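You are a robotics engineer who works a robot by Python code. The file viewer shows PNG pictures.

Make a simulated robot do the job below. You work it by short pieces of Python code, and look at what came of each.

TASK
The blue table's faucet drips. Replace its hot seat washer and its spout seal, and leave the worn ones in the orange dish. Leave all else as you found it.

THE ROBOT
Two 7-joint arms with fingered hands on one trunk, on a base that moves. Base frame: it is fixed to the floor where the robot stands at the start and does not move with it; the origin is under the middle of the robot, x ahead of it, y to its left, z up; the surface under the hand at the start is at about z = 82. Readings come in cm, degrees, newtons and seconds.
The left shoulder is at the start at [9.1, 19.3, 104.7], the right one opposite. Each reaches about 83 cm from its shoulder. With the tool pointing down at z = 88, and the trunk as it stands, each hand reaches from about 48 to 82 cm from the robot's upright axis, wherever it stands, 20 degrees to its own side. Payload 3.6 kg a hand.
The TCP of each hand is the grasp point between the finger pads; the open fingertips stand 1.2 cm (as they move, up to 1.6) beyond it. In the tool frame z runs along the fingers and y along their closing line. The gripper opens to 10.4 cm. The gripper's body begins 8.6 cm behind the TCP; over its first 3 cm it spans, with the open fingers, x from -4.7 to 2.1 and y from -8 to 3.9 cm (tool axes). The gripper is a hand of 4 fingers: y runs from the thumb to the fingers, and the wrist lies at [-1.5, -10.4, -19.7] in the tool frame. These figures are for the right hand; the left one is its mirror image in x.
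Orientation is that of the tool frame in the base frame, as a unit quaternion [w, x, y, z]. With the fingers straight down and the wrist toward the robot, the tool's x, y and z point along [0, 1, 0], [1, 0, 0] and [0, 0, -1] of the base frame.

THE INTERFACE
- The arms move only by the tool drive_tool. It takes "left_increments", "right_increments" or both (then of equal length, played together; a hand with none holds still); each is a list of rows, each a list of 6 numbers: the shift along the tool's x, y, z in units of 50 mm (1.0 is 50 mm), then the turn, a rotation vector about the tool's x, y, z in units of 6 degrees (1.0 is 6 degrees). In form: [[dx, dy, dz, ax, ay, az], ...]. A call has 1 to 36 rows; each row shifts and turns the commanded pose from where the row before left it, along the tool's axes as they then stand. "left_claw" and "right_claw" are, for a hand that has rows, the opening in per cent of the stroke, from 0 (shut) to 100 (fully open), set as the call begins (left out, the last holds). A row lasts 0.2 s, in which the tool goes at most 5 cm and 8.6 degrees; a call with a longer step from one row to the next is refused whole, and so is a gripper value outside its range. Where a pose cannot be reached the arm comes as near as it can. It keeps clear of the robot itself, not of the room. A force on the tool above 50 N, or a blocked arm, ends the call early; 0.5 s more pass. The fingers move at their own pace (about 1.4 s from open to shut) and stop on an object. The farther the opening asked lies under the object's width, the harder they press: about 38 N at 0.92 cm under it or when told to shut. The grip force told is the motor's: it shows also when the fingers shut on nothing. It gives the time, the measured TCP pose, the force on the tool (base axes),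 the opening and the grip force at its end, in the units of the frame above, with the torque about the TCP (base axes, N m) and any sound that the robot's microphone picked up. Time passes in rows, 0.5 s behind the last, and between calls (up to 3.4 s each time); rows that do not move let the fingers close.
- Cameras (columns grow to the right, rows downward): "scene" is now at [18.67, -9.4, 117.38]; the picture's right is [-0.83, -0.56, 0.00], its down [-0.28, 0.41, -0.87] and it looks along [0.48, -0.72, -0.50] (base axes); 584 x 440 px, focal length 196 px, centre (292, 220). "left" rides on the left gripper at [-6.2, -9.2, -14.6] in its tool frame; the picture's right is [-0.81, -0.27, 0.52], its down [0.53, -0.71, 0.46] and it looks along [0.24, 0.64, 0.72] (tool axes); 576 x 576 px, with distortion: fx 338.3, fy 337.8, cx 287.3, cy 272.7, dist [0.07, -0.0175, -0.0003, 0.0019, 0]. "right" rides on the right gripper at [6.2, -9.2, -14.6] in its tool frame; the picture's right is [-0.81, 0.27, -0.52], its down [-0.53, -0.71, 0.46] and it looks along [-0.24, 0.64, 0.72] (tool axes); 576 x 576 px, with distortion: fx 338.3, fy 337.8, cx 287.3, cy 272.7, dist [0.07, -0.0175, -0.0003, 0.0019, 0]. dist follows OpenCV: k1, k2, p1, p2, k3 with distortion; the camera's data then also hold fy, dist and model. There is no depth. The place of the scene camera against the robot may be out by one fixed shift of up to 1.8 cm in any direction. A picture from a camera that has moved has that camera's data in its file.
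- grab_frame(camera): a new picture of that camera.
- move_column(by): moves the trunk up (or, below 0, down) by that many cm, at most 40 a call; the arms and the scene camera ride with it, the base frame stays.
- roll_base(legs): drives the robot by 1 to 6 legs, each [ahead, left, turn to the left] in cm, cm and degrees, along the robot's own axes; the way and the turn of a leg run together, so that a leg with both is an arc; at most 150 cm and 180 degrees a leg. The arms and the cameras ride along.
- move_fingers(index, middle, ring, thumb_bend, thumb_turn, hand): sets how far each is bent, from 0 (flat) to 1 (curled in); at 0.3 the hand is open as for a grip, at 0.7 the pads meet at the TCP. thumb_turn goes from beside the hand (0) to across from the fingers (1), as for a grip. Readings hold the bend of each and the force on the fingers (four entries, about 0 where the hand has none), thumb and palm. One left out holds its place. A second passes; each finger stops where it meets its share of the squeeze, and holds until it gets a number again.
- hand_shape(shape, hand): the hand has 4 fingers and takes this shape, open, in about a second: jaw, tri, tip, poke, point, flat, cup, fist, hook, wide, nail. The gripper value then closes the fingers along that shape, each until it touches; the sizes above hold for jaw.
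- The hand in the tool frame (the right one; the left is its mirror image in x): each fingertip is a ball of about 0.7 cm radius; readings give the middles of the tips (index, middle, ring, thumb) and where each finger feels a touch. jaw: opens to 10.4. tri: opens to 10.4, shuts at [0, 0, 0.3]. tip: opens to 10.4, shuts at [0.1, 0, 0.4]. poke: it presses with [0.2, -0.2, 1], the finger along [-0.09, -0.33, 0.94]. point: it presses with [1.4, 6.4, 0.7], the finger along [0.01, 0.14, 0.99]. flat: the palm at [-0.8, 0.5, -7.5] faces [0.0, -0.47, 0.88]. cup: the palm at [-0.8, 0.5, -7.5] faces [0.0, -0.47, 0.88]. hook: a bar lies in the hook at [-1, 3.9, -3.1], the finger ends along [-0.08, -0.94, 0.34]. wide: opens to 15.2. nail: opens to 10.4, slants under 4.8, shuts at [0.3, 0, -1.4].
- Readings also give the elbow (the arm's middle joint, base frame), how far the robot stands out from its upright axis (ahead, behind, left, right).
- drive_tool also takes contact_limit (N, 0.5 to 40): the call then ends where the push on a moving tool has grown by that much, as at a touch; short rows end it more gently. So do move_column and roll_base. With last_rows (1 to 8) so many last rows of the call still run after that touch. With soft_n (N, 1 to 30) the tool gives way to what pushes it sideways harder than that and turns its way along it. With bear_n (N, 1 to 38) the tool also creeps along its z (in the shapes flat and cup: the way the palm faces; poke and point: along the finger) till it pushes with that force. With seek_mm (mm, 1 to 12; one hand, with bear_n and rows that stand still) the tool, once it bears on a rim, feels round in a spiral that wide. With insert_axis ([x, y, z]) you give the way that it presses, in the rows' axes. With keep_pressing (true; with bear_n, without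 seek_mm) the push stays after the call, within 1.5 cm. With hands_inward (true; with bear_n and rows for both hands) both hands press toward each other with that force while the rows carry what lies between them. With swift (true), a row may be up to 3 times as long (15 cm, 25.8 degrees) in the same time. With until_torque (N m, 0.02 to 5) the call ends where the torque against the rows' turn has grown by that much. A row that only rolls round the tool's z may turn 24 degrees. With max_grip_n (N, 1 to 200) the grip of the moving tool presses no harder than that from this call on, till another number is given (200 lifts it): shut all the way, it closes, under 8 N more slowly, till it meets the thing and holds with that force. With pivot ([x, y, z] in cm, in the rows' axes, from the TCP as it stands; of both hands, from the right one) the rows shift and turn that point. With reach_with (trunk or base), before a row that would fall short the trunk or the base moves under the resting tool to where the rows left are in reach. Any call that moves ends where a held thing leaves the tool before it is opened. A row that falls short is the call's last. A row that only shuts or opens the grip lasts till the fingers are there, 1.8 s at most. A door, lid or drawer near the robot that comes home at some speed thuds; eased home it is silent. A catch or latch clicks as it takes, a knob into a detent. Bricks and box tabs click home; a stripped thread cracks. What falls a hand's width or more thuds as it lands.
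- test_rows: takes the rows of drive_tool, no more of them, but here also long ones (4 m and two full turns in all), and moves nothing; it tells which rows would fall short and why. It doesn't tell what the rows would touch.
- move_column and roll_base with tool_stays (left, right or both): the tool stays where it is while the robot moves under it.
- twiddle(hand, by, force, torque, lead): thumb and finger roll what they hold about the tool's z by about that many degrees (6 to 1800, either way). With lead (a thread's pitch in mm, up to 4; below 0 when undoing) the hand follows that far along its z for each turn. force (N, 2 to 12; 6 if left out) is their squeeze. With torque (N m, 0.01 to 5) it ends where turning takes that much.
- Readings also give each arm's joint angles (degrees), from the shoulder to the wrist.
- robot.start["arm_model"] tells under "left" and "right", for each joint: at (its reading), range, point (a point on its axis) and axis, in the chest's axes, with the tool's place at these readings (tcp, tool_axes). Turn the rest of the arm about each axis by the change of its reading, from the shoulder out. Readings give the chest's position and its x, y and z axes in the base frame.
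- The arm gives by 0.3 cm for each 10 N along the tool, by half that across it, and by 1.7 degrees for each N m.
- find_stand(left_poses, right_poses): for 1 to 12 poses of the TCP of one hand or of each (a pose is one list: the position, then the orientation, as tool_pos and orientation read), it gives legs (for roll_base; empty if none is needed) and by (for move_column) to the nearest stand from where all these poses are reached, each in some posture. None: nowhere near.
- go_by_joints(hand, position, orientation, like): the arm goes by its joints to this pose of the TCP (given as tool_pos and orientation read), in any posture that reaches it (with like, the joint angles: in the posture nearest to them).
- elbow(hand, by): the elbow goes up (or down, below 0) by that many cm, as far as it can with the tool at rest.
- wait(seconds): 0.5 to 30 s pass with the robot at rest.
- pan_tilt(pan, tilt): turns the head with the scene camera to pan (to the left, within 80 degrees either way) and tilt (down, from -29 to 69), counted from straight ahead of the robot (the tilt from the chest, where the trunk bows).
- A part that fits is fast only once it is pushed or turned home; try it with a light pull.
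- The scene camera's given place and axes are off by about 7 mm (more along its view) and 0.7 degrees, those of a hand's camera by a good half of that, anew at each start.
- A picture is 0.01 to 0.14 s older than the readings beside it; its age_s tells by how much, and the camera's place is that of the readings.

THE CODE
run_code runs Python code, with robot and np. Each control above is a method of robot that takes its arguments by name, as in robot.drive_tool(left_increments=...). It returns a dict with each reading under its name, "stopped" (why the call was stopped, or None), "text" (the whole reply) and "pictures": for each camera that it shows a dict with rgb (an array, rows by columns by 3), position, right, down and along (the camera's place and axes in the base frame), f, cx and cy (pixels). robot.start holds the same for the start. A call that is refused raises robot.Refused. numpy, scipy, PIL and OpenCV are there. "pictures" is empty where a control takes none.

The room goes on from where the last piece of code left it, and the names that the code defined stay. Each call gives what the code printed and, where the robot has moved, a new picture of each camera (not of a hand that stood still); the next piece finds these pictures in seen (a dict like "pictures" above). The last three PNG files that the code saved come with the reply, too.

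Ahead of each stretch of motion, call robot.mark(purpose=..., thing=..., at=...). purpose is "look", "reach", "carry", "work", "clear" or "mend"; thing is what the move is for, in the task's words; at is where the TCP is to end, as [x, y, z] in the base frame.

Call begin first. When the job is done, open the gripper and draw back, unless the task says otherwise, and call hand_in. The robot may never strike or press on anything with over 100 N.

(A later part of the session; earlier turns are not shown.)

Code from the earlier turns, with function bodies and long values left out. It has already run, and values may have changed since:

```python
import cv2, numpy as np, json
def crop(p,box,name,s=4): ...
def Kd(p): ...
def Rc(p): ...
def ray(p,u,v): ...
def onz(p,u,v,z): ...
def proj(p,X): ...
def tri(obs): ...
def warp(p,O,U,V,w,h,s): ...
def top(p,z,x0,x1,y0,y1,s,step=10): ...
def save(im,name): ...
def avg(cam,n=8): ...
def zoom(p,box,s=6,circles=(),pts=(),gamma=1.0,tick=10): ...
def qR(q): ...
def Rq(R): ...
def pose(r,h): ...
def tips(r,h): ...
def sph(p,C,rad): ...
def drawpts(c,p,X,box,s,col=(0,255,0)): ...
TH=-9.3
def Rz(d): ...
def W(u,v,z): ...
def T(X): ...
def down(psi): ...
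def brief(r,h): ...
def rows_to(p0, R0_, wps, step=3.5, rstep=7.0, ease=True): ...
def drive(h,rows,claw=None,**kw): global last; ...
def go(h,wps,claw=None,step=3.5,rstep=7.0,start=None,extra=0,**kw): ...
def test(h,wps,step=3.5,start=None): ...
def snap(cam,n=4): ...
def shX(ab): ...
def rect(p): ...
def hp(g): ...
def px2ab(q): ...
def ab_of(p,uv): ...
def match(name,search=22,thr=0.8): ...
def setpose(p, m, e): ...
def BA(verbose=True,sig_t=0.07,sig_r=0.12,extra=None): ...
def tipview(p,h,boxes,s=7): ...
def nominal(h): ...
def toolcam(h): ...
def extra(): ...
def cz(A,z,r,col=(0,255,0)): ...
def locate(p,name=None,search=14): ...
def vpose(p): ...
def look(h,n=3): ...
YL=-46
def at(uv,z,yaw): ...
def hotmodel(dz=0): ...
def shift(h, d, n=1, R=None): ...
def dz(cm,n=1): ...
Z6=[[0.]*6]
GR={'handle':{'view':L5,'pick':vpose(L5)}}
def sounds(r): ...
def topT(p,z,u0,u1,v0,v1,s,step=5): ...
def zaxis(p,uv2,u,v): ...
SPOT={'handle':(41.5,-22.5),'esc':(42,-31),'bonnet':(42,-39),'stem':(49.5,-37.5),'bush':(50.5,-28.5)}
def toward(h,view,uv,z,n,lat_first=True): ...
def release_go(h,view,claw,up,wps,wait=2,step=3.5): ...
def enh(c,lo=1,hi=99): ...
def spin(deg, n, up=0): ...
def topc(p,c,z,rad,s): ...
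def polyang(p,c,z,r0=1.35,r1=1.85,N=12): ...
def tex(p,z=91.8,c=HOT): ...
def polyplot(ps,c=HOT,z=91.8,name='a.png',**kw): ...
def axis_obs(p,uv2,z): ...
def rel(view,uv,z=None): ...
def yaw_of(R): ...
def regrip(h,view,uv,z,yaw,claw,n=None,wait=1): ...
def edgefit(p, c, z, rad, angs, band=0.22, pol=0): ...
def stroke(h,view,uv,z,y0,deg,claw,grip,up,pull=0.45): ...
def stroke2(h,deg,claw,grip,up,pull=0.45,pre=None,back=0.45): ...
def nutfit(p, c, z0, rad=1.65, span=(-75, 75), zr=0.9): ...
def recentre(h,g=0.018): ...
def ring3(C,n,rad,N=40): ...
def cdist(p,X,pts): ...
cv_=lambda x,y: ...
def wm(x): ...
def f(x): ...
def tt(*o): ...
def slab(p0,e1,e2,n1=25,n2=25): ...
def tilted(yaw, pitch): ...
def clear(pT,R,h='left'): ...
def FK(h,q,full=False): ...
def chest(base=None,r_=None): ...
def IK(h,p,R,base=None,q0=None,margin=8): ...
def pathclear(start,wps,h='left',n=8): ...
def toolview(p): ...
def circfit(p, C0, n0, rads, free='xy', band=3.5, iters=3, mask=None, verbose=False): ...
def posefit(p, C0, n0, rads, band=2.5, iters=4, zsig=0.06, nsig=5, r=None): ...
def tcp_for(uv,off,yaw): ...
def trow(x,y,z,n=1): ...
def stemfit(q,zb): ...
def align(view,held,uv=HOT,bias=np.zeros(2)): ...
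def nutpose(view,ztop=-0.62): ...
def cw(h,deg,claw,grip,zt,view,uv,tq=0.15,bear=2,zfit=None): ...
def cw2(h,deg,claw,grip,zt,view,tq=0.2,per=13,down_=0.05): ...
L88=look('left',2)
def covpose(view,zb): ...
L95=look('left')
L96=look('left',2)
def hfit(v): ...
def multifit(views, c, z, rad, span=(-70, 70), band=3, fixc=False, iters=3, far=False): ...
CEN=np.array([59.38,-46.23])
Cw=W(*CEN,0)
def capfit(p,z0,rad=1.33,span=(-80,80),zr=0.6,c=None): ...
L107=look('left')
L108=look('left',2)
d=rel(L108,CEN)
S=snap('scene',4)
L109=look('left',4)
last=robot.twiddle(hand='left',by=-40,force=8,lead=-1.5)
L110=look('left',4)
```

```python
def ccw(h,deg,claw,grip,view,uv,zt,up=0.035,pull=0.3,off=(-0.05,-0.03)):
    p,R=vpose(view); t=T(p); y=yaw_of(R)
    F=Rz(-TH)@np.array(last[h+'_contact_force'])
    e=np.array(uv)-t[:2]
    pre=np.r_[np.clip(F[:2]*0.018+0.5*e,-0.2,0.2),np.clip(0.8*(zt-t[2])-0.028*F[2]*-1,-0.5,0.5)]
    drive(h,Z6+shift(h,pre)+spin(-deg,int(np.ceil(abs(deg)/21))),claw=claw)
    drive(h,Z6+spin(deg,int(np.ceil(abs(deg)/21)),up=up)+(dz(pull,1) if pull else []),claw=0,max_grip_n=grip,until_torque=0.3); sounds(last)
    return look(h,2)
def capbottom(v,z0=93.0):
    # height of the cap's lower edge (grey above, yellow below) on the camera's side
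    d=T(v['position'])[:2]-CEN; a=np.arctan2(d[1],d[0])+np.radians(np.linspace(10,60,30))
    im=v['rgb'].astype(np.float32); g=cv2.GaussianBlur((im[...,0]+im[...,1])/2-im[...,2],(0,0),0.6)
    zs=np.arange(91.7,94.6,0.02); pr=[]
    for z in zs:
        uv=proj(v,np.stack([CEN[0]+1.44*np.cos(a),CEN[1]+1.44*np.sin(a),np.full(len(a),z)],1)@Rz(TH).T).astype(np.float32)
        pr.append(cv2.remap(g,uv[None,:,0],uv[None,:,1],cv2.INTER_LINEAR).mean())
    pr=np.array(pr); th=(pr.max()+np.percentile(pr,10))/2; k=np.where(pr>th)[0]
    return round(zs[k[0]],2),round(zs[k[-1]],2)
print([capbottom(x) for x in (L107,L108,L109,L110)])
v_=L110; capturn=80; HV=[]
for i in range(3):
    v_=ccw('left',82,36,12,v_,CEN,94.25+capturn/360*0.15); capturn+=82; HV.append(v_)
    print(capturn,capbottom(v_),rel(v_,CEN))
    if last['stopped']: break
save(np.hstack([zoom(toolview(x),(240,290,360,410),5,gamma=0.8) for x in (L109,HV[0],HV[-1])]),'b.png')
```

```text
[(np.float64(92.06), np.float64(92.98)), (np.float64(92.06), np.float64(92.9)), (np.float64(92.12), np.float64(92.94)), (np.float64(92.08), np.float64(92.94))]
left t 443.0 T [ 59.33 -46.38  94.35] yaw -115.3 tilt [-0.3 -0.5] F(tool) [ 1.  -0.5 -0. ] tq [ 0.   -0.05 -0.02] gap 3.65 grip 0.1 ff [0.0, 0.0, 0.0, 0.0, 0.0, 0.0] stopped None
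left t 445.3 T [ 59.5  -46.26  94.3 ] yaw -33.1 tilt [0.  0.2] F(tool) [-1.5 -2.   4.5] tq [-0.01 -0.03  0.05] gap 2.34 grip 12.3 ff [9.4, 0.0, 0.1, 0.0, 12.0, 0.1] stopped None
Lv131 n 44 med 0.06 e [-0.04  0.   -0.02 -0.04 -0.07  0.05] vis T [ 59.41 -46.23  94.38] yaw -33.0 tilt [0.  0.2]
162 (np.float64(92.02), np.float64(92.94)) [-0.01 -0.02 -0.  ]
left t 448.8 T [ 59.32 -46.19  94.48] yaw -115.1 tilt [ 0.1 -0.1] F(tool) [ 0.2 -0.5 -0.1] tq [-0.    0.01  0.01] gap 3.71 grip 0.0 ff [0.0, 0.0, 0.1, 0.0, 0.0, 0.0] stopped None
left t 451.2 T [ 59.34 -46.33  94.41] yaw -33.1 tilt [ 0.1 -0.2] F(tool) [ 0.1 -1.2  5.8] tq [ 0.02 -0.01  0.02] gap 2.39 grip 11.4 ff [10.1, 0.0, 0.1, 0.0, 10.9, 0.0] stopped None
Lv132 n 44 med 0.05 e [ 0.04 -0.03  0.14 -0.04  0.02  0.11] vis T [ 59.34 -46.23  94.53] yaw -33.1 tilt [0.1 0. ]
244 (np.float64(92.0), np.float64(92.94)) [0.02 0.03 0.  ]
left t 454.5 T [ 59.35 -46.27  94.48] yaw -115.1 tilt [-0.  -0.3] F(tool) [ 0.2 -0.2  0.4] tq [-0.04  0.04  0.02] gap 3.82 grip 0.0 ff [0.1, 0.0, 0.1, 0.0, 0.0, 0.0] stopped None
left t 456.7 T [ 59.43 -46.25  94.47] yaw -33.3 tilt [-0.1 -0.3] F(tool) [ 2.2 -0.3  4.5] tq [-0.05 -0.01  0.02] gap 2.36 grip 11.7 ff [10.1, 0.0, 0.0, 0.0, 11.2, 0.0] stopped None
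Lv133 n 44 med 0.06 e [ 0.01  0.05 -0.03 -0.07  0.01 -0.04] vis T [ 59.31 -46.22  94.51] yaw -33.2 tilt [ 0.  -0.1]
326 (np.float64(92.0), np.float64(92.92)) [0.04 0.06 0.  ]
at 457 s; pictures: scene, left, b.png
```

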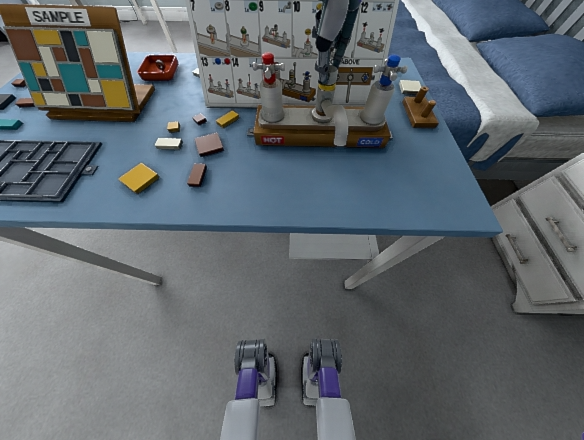

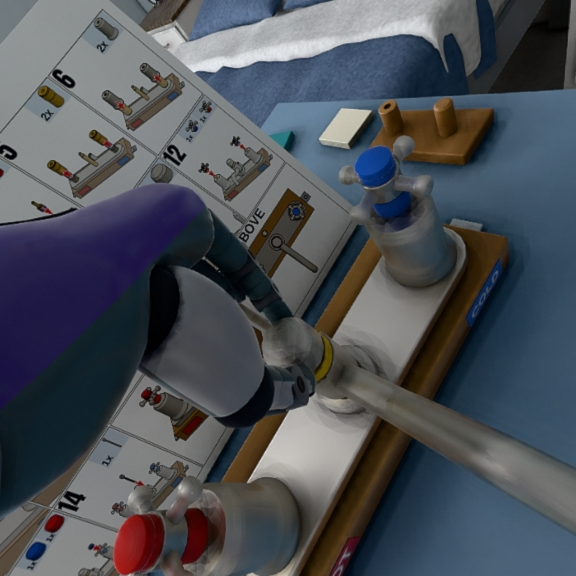

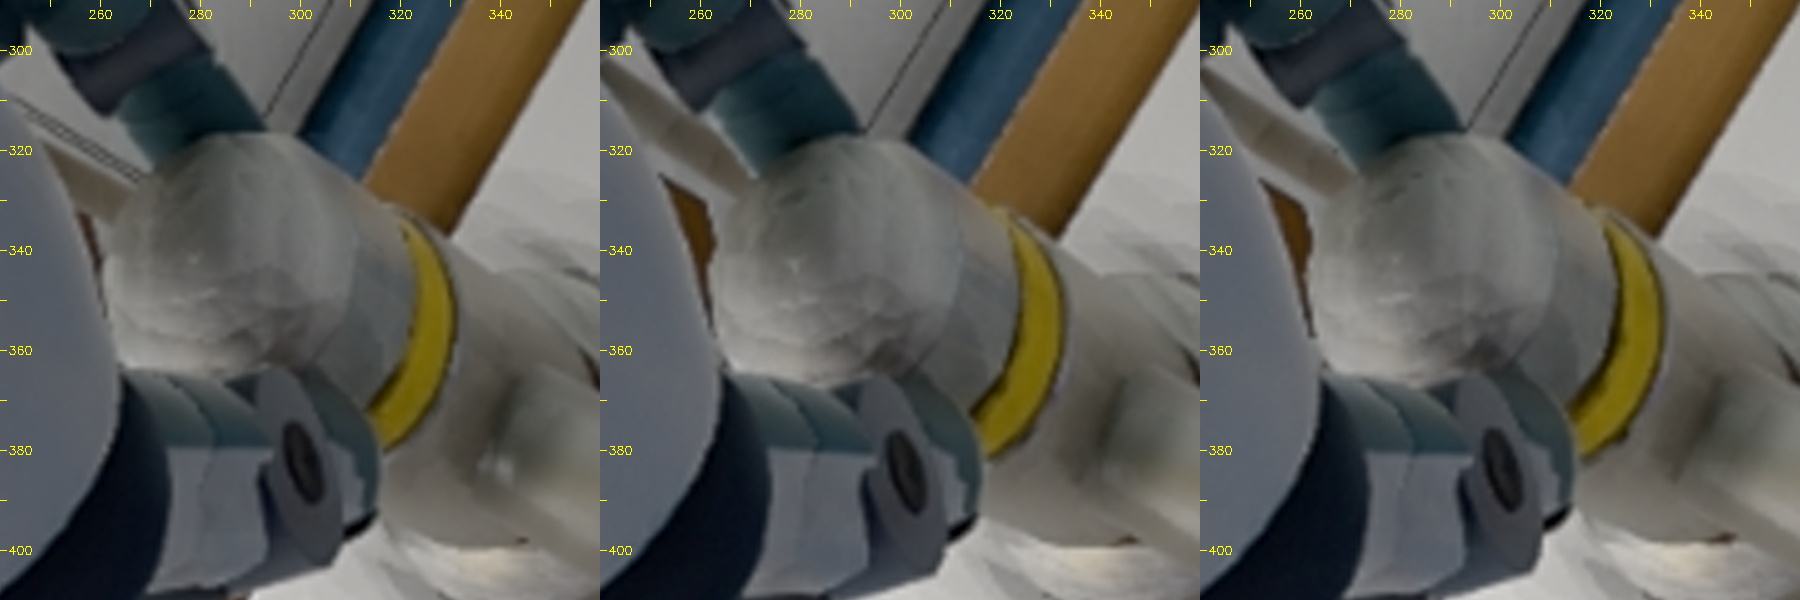

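```python
def captop(v,z0):
    # silhouette of the cap's far upper edge -> height
    return multifit([v],CEN,z0,1.3,span=(-135,-75),band=3,fixc=True)
free=False
for i in range(6):
    v_=ccw('left',84,36,12,v_,CEN,94.2+capturn/360*0.15); capturn+=84; HV.append(v_)
    Fz=(np.array(last['left_contact_force'])@pose(last,'left')[1])[2]
    print(capturn,capbottom(v_),rel(v_,CEN),'pull',round(Fz,1))
    if last['stopped'] or Fz<2.0: break
save(np.hstack([zoom(toolview(x),(240,290,360,410),5,gamma=0.8) for x in (L109,HV[2],HV[-1])]),'b.png')
```

```text
left t 460.4 T [ 59.43 -46.32  94.52] yaw -117.2 tilt [-0.2 -0.1] F(tool) [-0.3  0.5  0.1] tq [ 0.04 -0.01  0.02] gap 3.72 grip 0.0 ff [0.1, 0.1, 0.1, 0.0, 0.0, 0.0] stopped None
left t 462.9 T [ 59.35 -46.06  94.65] yaw -33.1 tilt [-0.3 -0.2] F(tool) [2.5 1.4 4. ] tq [-0.09  0.03  0.05] gap 2.31 grip 12.3 ff [11.2, 0.0, 0.0, 0.1, 10.9, 0.1] stopped None
Lv134 n 44 med 0.06 e [-0.08 -0.05 -0.13 -0.   -0.06 -0.02] vis T [ 59.41 -46.1   94.58] yaw -33.1 tilt [-0.2 -0.1]
410 (np.float64(91.96), np.float64(92.94)) [-0.13  0.04  0.  ] pull 4.0
left t 466.6 T [ 59.57 -46.18  94.52] yaw -117.2 tilt [ 0.1 -0.1] F(tool) [-0.1 -0.3  0.2] tq [-0.02 -0.01  0.01] gap 3.64 grip 0.1 ff [0.1, 0.1, 0.0, 0.0, 0.1, 0.0] stopped None
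left t 469.3 T [ 59.44 -46.27  94.61] yaw -33.2 tilt [ 0.2 -0.3] F(tool) [ 1.3 -1.5  3.8] tq [ 0.04 -0.03  0.04] gap 2.37 grip 12.2 ff [9.7, 0.0, 0.0, 0.0, 10.8, 0.1] stopped None
Lv135 n 44 med 0.06 e [-0.01  0.03 -0.03 -0.01 -0.03  0.03] vis T [ 59.42 -46.24  94.65] yaw -33.1 tilt [ 0.2 -0.1]
494 (np.float64(92.0), np.float64(92.98)) [-0.01 -0.04 -0.  ] pull 3.8
left t 472.6 T [ 59.34 -46.31  94.85] yaw -117.3 tilt [ 0.1 -0.2] F(tool) [ 0.4  0.3 -0.6] tq [0.01 0.01 0.04] gap 3.67 grip 0.0 ff [0.0, 0.0, 0.0, 0.0, 0.0, 0.1] stopped None
left t 475.1 T [ 59.46 -46.11  94.78] yaw -33.3 tilt [-0.4 -0.1] F(tool) [-0.8 -0.6  7.3] tq [0.01 0.02 0.01] gap 2.6 grip 12.1 ff [10.1, 0.0, 0.0, 0.0, 11.3, 0.1] stopped None
Lv136 n 44 med 0.07 e [ 0.01  0.08 -0.01  0.08 -0.09 -0.02] vis T [ 59.41 -46.19  94.76] yaw -33.3 tilt [-0.2 -0. ]
578 (np.float64(92.0), np.float64(93.0)) [-0.05 -0.01  0.  ] pull 7.3
left t 478.3 T [ 59.24 -46.31  94.57] yaw -117.4 tilt [-0.1 -0.3] F(tool) [-0.1 -0.2 -0.3] tq [0.   0.02 0.02] gap 3.87 grip 0.0 ff [0.1, 0.1, 0.0, 0.1, 0.0, 0.0] stopped None
left t 480.7 T [ 59.41 -46.18  94.76] yaw -33.2 tilt [-0.3 -0.2] F(tool) [-1.6 -0.9  4.7] tq [ 0.02 -0.02  0.03] gap 2.6 grip 12.0 ff [7.0, 0.0, 0.0, 0.0, 8.3, 0.1] stopped None
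Lv137 n 44 med 0.06 e [ 0.02 -0.04  0.15 -0.08  0.04 -0.03] vis T [ 59.33 -46.25  94.66] yaw -33.1 tilt [-0.3 -0. ]
662 (np.float64(91.98), np.float64(92.94)) [ 0.04  0.03 -0.  ] pull 4.7
left t 484.3 T [ 59.38 -46.15  94.72] yaw -117.3 tilt [-0.1 -0.3] F(tool) [-0.2 -1.   0.9] tq [-0.04 -0.01  0.03] gap 3.74 grip 0.1 ff [0.1, 0.1, 0.0, 0.0, 0.1, 0.1] stopped None
left t 486.9 T [ 59.44 -46.15  94.76] yaw -33.3 tilt [ 0.2 -0. ] F(tool) [ 0.3 -0.4  2.5] tq [-0.02  0.05  0.01] gap 2.37 grip 12.2 ff [10.7, 0.0, 0.0, 0.0, 10.9, 0.1] stopped None
Lv138 n 44 med 0.05 e [ 0.05  0.   -0.1  -0.01  0.   -0.05] vis T [ 59.36 -46.23  94.65] yaw -33.1 tilt [ 0.2 -0. ]
746 (np.float64(91.98), np.float64(92.98)) [0.01 0.02 0.  ] pull 2.5
left t 489.9 T [ 59.43 -46.19  94.8 ] yaw -117.1 tilt [-0.2  0. ] F(tool) [-0.6  0.5 -0.5] tq [ 0.01 -0.03 -0.03] gap 3.6 grip 0.0 ff [0.0, 0.1, 0.1, 0.0, 0.0, 0.1] stopped None
left t 492.5 T [ 59.36 -46.23  94.9 ] yaw -33.2 tilt [-0.  -0.2] F(tool) [1.8 4.6 4.5] tq [-0.06 -0.01  0.03] gap 2.24 grip 12.4 ff [13.7, 0.0, 0.0, 0.1, 10.0, 0.0] stopped None
Lv139 n 44 med 0.08 e [ 0.17  0.04  0.02  0.06 -0.02  0.15] vis T [ 59.32 -46.2   94.79] yaw -33.1 tilt [-0.  -0.1]
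830 (np.float64(92.0), np.float64(93.02)) [0.   0.07 0.  ] pull 4.5
at 493 s; pictures: scene, b.png
```

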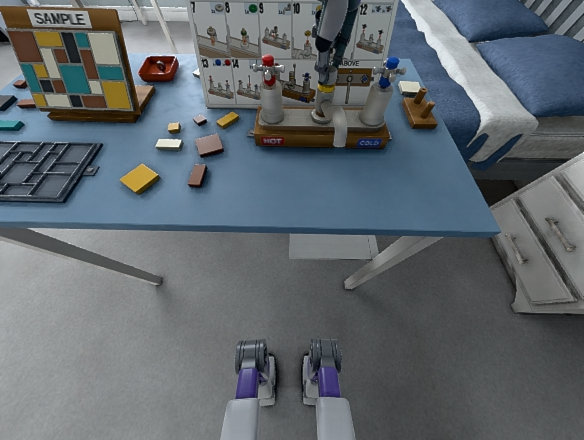

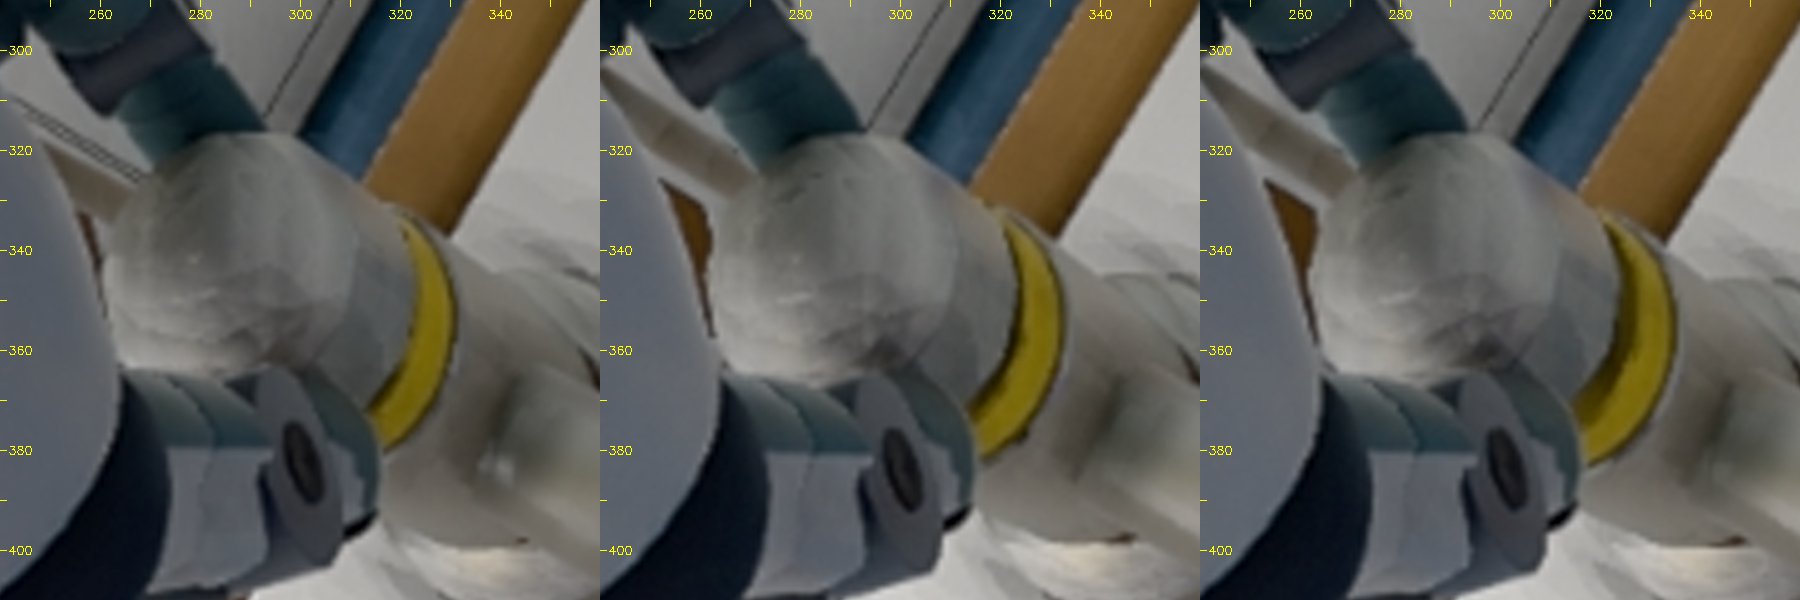

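```python
for i in range(9):
    v_=ccw('left',84,36,12,v_,CEN,94.2+capturn/360*0.15,pull=0.35); capturn+=84; HV.append(v_)
    Fz=(np.array(last['left_contact_force'])@pose(last,'left')[1])[2]
    print(capturn,rel(v_,CEN),'pull',round(Fz,1))
    if last['stopped'] or Fz<1.8: break
save(np.hstack([zoom(toolview(x),(240,290,360,410),5,gamma=0.8) for x in (L109,HV[8],HV[-1])]),'b.png')
```

```text
left t 496.7 T [ 59.48 -46.35  94.66] yaw -117.0 tilt [ 0.1 -0.1] F(tool) [-0.4  0.2 -0.1] tq [-0.   -0.    0.03] gap 4.03 grip 0.0 ff [0.1, 0.1, 0.0, 0.1, 0.0, 0.0] stopped None
left t 499.6 T [ 59.51 -46.08  94.77] yaw -33.3 tilt [-0.1 -0.2] F(tool) [ 4.1 -2.8  2.7] tq [0.01 0.   0.06] gap 2.47 grip 11.8 ff [7.9, 0.0, 0.0, 0.0, 11.2, 0.0] stopped None
Lv140 n 44 med 0.05 e [ 0.01 -0.05  0.02 -0.13 -0.04 -0.01] vis T [ 59.53 -46.03  94.78] yaw -33.2 tilt [-0.1 -0. ]
914 [-0.25 -0.02  0.  ] pull 2.7
left t 503.3 T [ 59.48 -46.23  94.91] yaw -117.3 tilt [-0.3 -0.6] F(tool) [0.8 0.1 0.2] tq [-0.01 -0.   -0.  ] gap 3.74 grip 0.0 ff [0.0, 0.0, 0.0, 0.0, 0.1, 0.0] stopped None
left t 505.9 T [ 59.4  -46.28  94.99] yaw -33.1 tilt [-0.   0.3] F(tool) [ 1.  -1.4  5.4] tq [-0.01 -0.01  0.02] gap 2.48 grip 11.9 ff [10.8, 0.1, 0.1, 0.0, 12.0, 0.1] stopped None
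Lv141 n 45 med 0.06 e [-0.01 -0.04  0.09 -0.06 -0.07  0.01] vis T [ 59.4  -46.24  94.96] yaw -33.0 tilt [0.  0.3]
998 [ 0.   -0.02  0.  ] pull 5.4
left t 509.2 T [ 59.42 -46.35  94.75] yaw -117.1 tilt [-0.  -0.2] F(tool) [ 0.1 -0.1 -0.3] tq [ 0.    0.02 -0.01] gap 3.82 grip 0.0 ff [0.0, 0.1, 0.0, 0.1, 0.0, 0.0] stopped None
left t 511.9 T [ 59.37 -46.37  94.89] yaw -33.3 tilt [0. 0.] F(tool) [-1.1 -3.3  3.9] tq [-0.03 -0.    0.03] gap 2.28 grip 12.1 ff [9.7, 0.0, 0.0, 0.0, 13.3, 0.0] stopped None
Lv142 n 45 med 0.06 e [-0.07  0.02  0.09  0.02 -0.02 -0.04] vis T [ 59.41 -46.24  94.91] yaw -33.3 tilt [0.1 0.2]
1082 [-0.01 -0.03 -0.  ] pull 3.9
left t 515.3 T [ 59.29 -46.41  94.96] yaw -117.1 tilt [-0.2 -0.3] F(tool) [ 0.6 -0.2 -1. ] tq [-0.02  0.    0.01] gap 3.54 grip 0.1 ff [0.1, 0.0, 0.0, 0.1, 0.1, 0.1] stopped None
left t 518.3 T [ 59.34 -46.22  94.98] yaw -33.1 tilt [ 0.  -0.3] F(tool) [3.8 1.5 2.8] tq [-0.02  0.03  0.  ] gap 2.35 grip 12.3 ff [11.3, 0.0, 0.1, 0.0, 10.7, 0.0] stopped None
Lv143 n 45 med 0.05 e [ 0.08  0.04  0.03 -0.02  0.01  0.  ] vis T [ 59.33 -46.09  94.99] yaw -33.0 tilt [ 0.  -0.2]
1166 [-0.09  0.12  0.  ] pull 2.8
left t 521.6 T [ 59.53 -46.33  94.93] yaw -117.2 tilt [-0.1 -0.5] F(tool) [0.2 0.2 0.4] tq [-0.03 -0.02  0.01] gap 3.52 grip 0.1 ff [0.1, 0.0, 0.0, 0.0, 0.1, 0.0] stopped None
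left t 524.2 T [ 59.54 -46.27  95.05] yaw -33.2 tilt [ 0.  -0.3] F(tool) [ 0.9 -3.1  5.7] tq [-0.04  0.03  0.03] gap 2.23 grip 12.1 ff [10.5, 0.0, 0.1, 0.0, 12.7, 0.1] stopped None
Lv144 n 45 med 0.06 e [ 0.06 -0.04  0.08 -0.07  0.01  0.04] vis T [ 59.43 -46.23  95.06] yaw -33.2 tilt [ 0.1 -0.2]
1250 [-0.03 -0.04 -0.  ] pull 5.7
left t 527.5 T [ 59.21 -46.31  94.98] yaw -117.2 tilt [-0.4 -0.3] F(tool) [ 0.4  0.8 -0.2] tq [-0.02 -0.02 -0.02] gap 3.75 grip 0.0 ff [0.1, 0.0, 0.1, 0.1, 0.1, 0.0] stopped None
left t 530.2 T [ 59.4  -46.29  95.09] yaw -33.1 tilt [ 0.1 -0.1] F(tool) [-1.6  0.1  4.4] tq [-0.02  0.03  0.03] gap 2.47 grip 12.2 ff [11.1, 0.1, 0.0, 0.0, 11.5, 0.1] stopped None
Lv145 n 45 med 0.06 e [ 0.03 -0.07  0.11 -0.01  0.07  0.01] vis T [ 59.35 -46.2   95.06] yaw -32.9 tilt [0.1 0. ]
1334 [-0.01  0.05  0.  ] pull 4.4
left t 533.4 T [ 59.4  -46.34  95.1 ] yaw -117.4 tilt [-0.  -0.2] F(tool) [0.1 0.  0.2] tq [0.01 0.01 0.03] gap 3.69 grip 0.0 ff [0.0, 0.1, 0.0, 0.0, 0.0, 0.0] stopped None
left t 535.9 T [ 59.32 -46.28  95.07] yaw -33.3 tilt [0.1 0.1] F(tool) [-0.9  0.5  4.9] tq [-0.07  0.03  0.04] gap 2.36 grip 12.3 ff [11.1, 0.0, 0.1, 0.1, 10.8, 0.0] stopped None
Lv146 n 45 med 0.06 e [-0.02 -0.02  0.02 -0.02 -0.02  0.  ] vis T [ 59.28 -46.19  95.07] yaw -33.2 tilt [0.1 0.1]
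1418 [0.02 0.1  0.  ] pull 4.9
left t 539.4 T [ 59.44 -46.27  95.03] yaw -117.1 tilt [-0.2  0. ] F(tool) [0.6 0.7 0.1] tq [ 0.01 -0.01 -0.01] gap 3.68 grip 0.1 ff [0.0, 0.0, 0.1, 0.1, 0.0, 0.0] stopped None
left t 541.9 T [ 59.45 -46.22  95.18] yaw -33.3 tilt [-0.3 -0.2] F(tool) [-1.2  0.5  4.9] tq [-0.02 -0.02  0.02] gap 2.25 grip 11.6 ff [11.6, 0.0, 0.1, 0.0, 10.9, 0.1] stopped None
Lv147 n 45 med 0.06 e [ 0.02 -0.01 -0.01  0.    0.01 -0.02] vis T [ 59.36 -46.25  95.12] yaw -33.3 tilt [-0.2 -0.1]
1502 [ 0.02  0.01 -0.  ] pull 4.9
left t 545.8 T [ 59.42 -46.21  95.12] yaw -117.3 tilt [ 0.1 -0.1] F(tool) [-0.5 -0.   0.3] tq [-0.    0.03 -0.02] gap 3.59 grip 0.0 ff [0.0, 0.0, 0.0, 0.1, 0.1, 0.1] stopped None
left t 548.4 T [ 59.43 -46.24  95.43] yaw -33.2 tilt [-0.2  0. ] F(tool) [ 0.3 -0.1 -0.3] tq [-0.02 -0.02  0.03] gap 2.34 grip 12.5 ff [11.4, 0.0, 0.0, 0.0, 11.5, 0.1] stopped None
Lv148 n 45 med 0.05 e [ 0.1   0.03  0.05 -0.06  0.01 -0.02] vis T [ 59.39 -46.27  95.37] yaw -33.2 tilt [-0.1  0.2]
1586 [ 0.03 -0.03  0.  ] pull -0.3
at 548 s; pictures: scene, left, b.png
```

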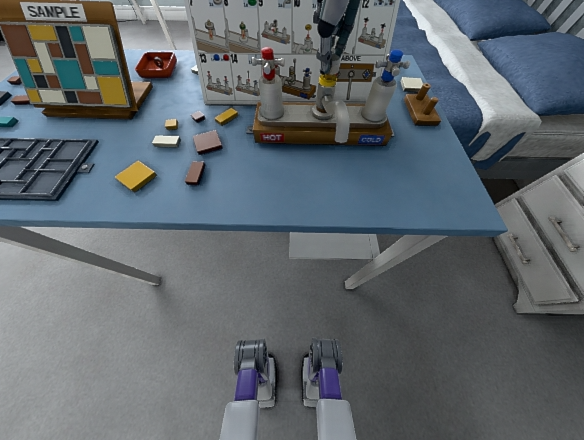

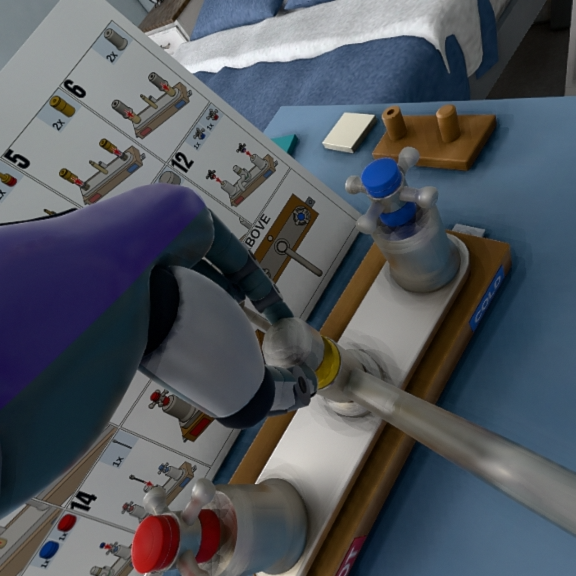

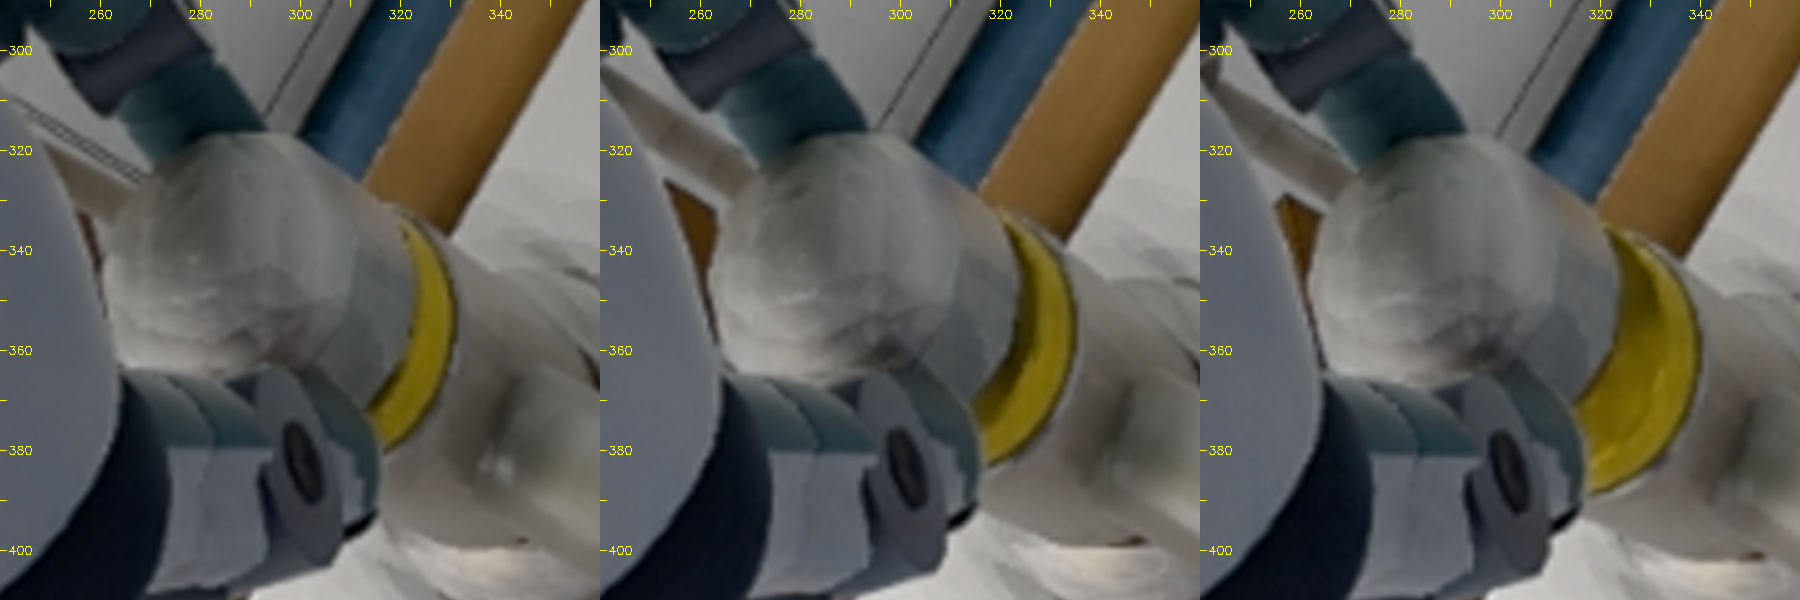

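```python
GR['cap']={'view':L109,'free':v_,'turned':capturn}; SPOT['cap']=(48.5,-37.0)
robot.mark(purpose="carry",thing="spout cap",at=[float(x) for x in W(*SPOT['cap'],83.3)])
drive('left',dz(0.8)+dz(2.4,2),contact_limit=None) if False else drive('left',dz(0.8)+dz(2.6,2))
L111=look('left',4); GR['cap']['held']=L111
q=proj(L111,W(*CEN,93.0))
save(zoom(L111,(q[0]-70,q[1]-70,q[0]+50,q[1]+50),7,gamma=0.8,circles=[cz(Cw,93.0,1.46)]),'a.png')
S=snap('scene',4); save(zoom(S,(290,30,370,140),8),'b.png')
```

```text
left t 549.4 T [ 59.33 -46.29  98.98] yaw -33.3 tilt [-0.1  0.1] F(tool) [-0.6 -0.   0.4] tq [0.01 0.01 0.01] gap 2.34 grip 11.9 ff [11.5, 0.0, 0.1, 0.1, 11.4, 0.0] stopped None
Lv149 n 47 med 0.06 e [ 0.01 -0.08  0.02 -0.01 -0.03 -0.01] vis T [ 59.33 -46.23  98.96] yaw -33.3 tilt [-0.   0.1]
at 549 s; pictures: scene, left, a.png, b.png
```

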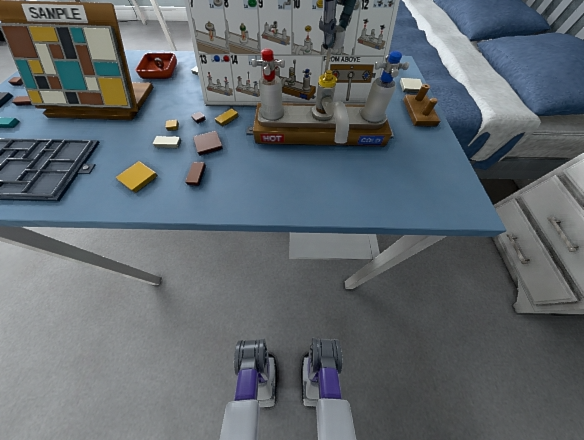

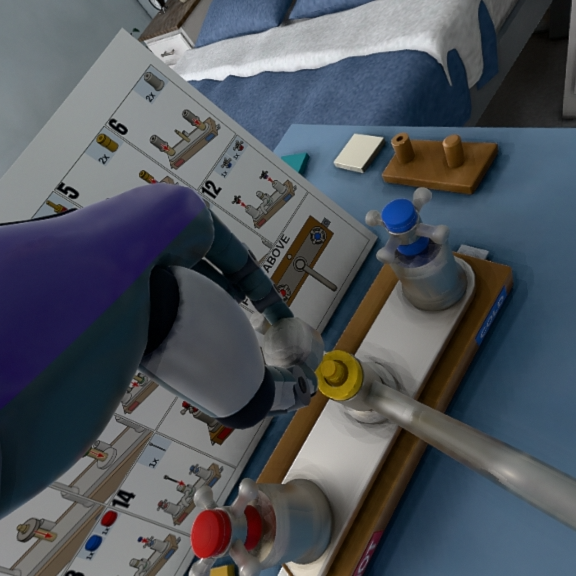

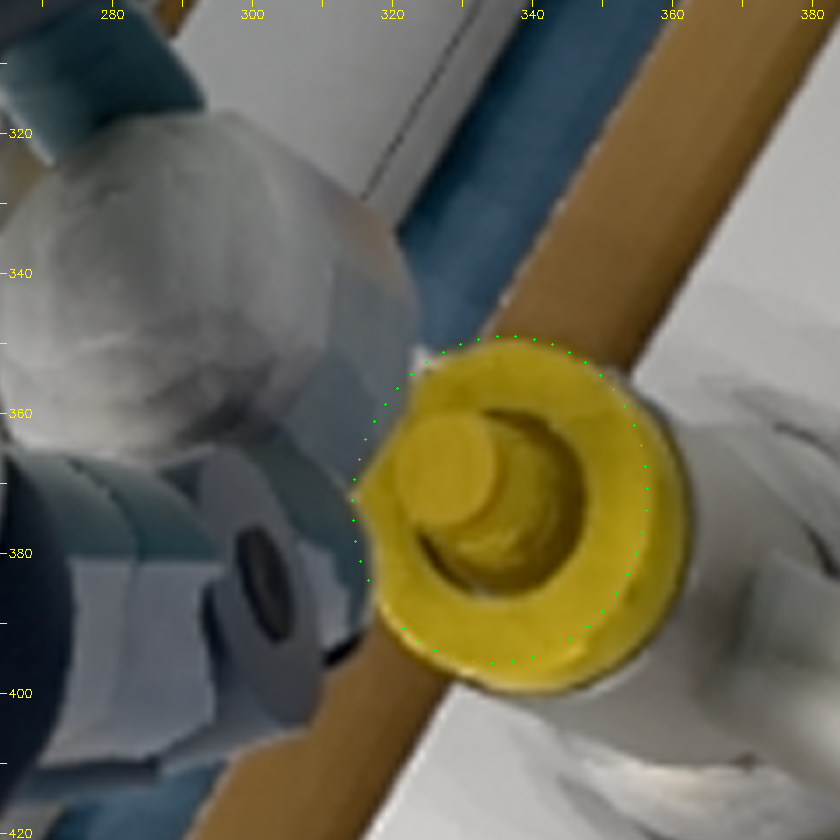

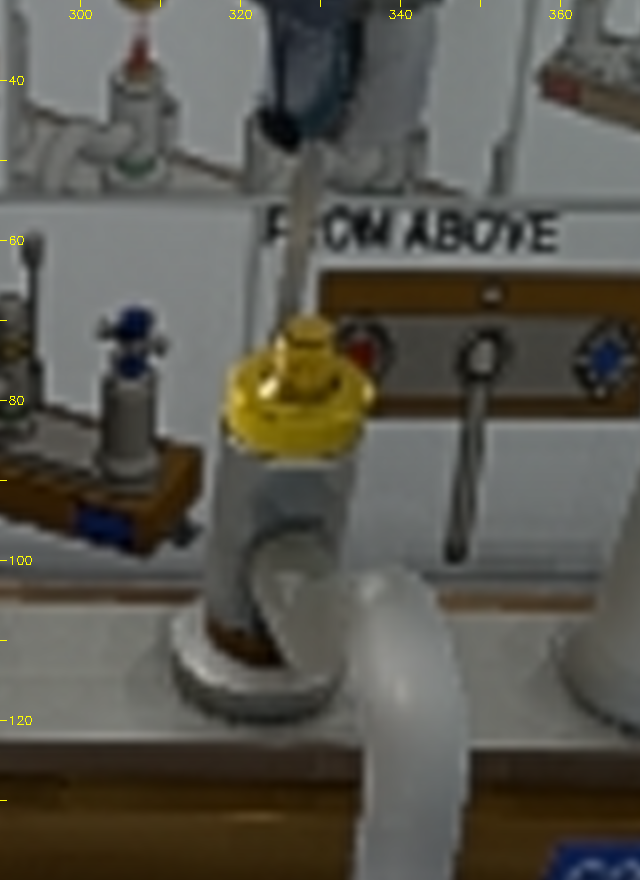

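```python
sp=SPOT['cap']
go('left',[at((53,-41),99.0,-40),at((49.3,-37.6),94,YL),at(sp,88,YL),at(sp,84.0,YL)],start=vpose(L111))
drive('left',trow(0,0,1.2,5),contact_limit=2.5); sounds(last)
L112=look('left',3); GR['cap']['put']=L112
save(np.hstack([zoom(toolview(x),(240,290,360,410),5,gamma=0.8) for x in (L111,L112)]),'b.png')
```

```text
left t 551.6 T [ 48.52 -37.34  83.69] yaw -46.0 tilt [ 0.1 -0.2] F(tool) [-0.3 -0.3 -0. ] tq [ 0.01 -0.   -0.  ] gap 2.34 grip 11.8 ff [11.2, 0.0, 0.0, 0.0, 11.3, 0.0] stopped None
left t 552.9 T [ 48.45 -37.2   83.32] yaw -46.0 tilt [ 0.1 -0.2] F(tool) [ 1.1 -0.1 -1.7] tq [-0.03  0.01  0.03] gap 2.36 grip 11.7 ff [11.5, 0.0, 0.1, 0.1, 11.5, 0.0] stopped stopped in row 4 (left hand): the force on the tool changed by as much as was asked; the commanded pose now lies on the row's line, as far along as the tool got
Lv150 n 16 med 0.05 e [-0.   -0.04  0.    0.09 -0.02  0.02] vis T [ 48.43 -37.1   83.36] yaw -46.0 tilt [ 0.2 -0.2]
at 553 s; pictures: scene, left, b.png
```

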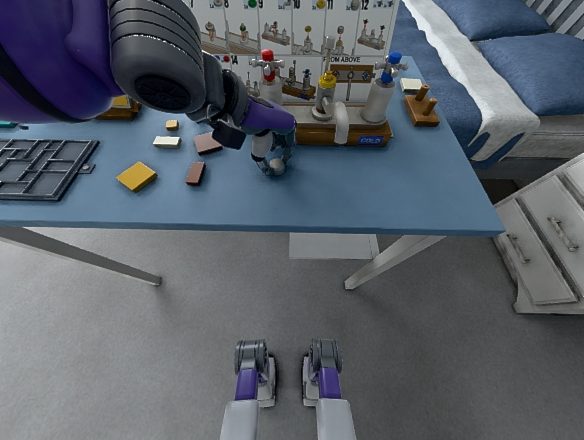

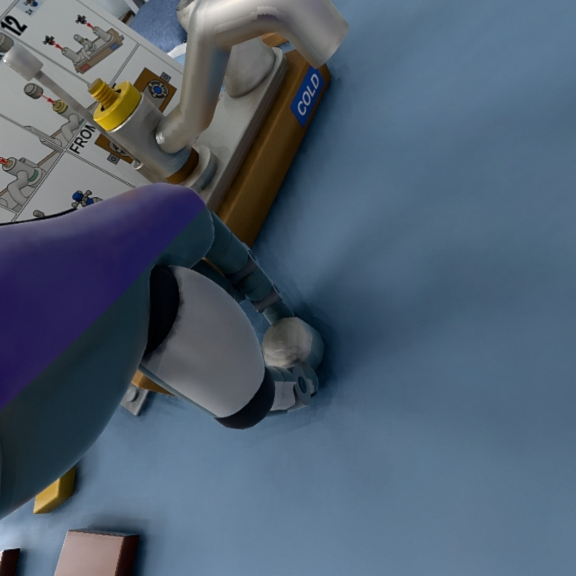

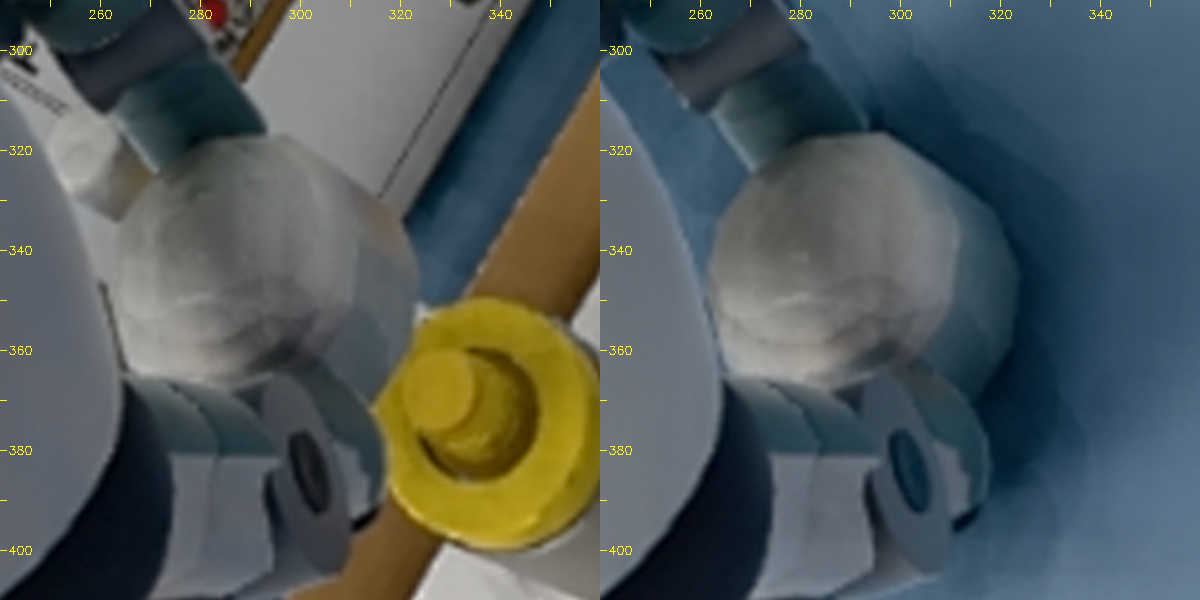

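```python
def side(p,ang=0,r0=-6,r1=16,z0=85,z1=98,s=40):
    d=np.array([-np.cos(np.radians(ang)),-np.sin(np.radians(ang))])   # ang>0: outlet swung to the right
    O=W(*(CEN+r0*d),z1)
    im=warp(p,O,W(d[0],d[1],0),np.array([0,0,-1.]),r1-r0,z1-z0,s).copy()
    for r_ in range(r0,r1,2):
        cv2.line(im,(int((r_-r0)*s),0),(int((r_-r0)*s),im.shape[0]),(255,255,0),1); cv2.putText(im,str(r_),(int((r_-r0)*s)+2,12),0,0.45,(255,255,0),1)
    for z in range(z0+1,z1,2):
        cv2.line(im,(0,int((z1-z)*s)),(im.shape[1],int((z1-z)*s)),(255,255,0),1); cv2.putText(im,str(z),(2,int((z1-z)*s)-2),0,0.45,(255,255,0),1)
    return im
save(np.vstack([np.hstack([side(L96),side(L88)]),np.hstack([side(L95),side(L112,6)])]),'a.png')
```

```text
at 553 s; pictures: a.png
```

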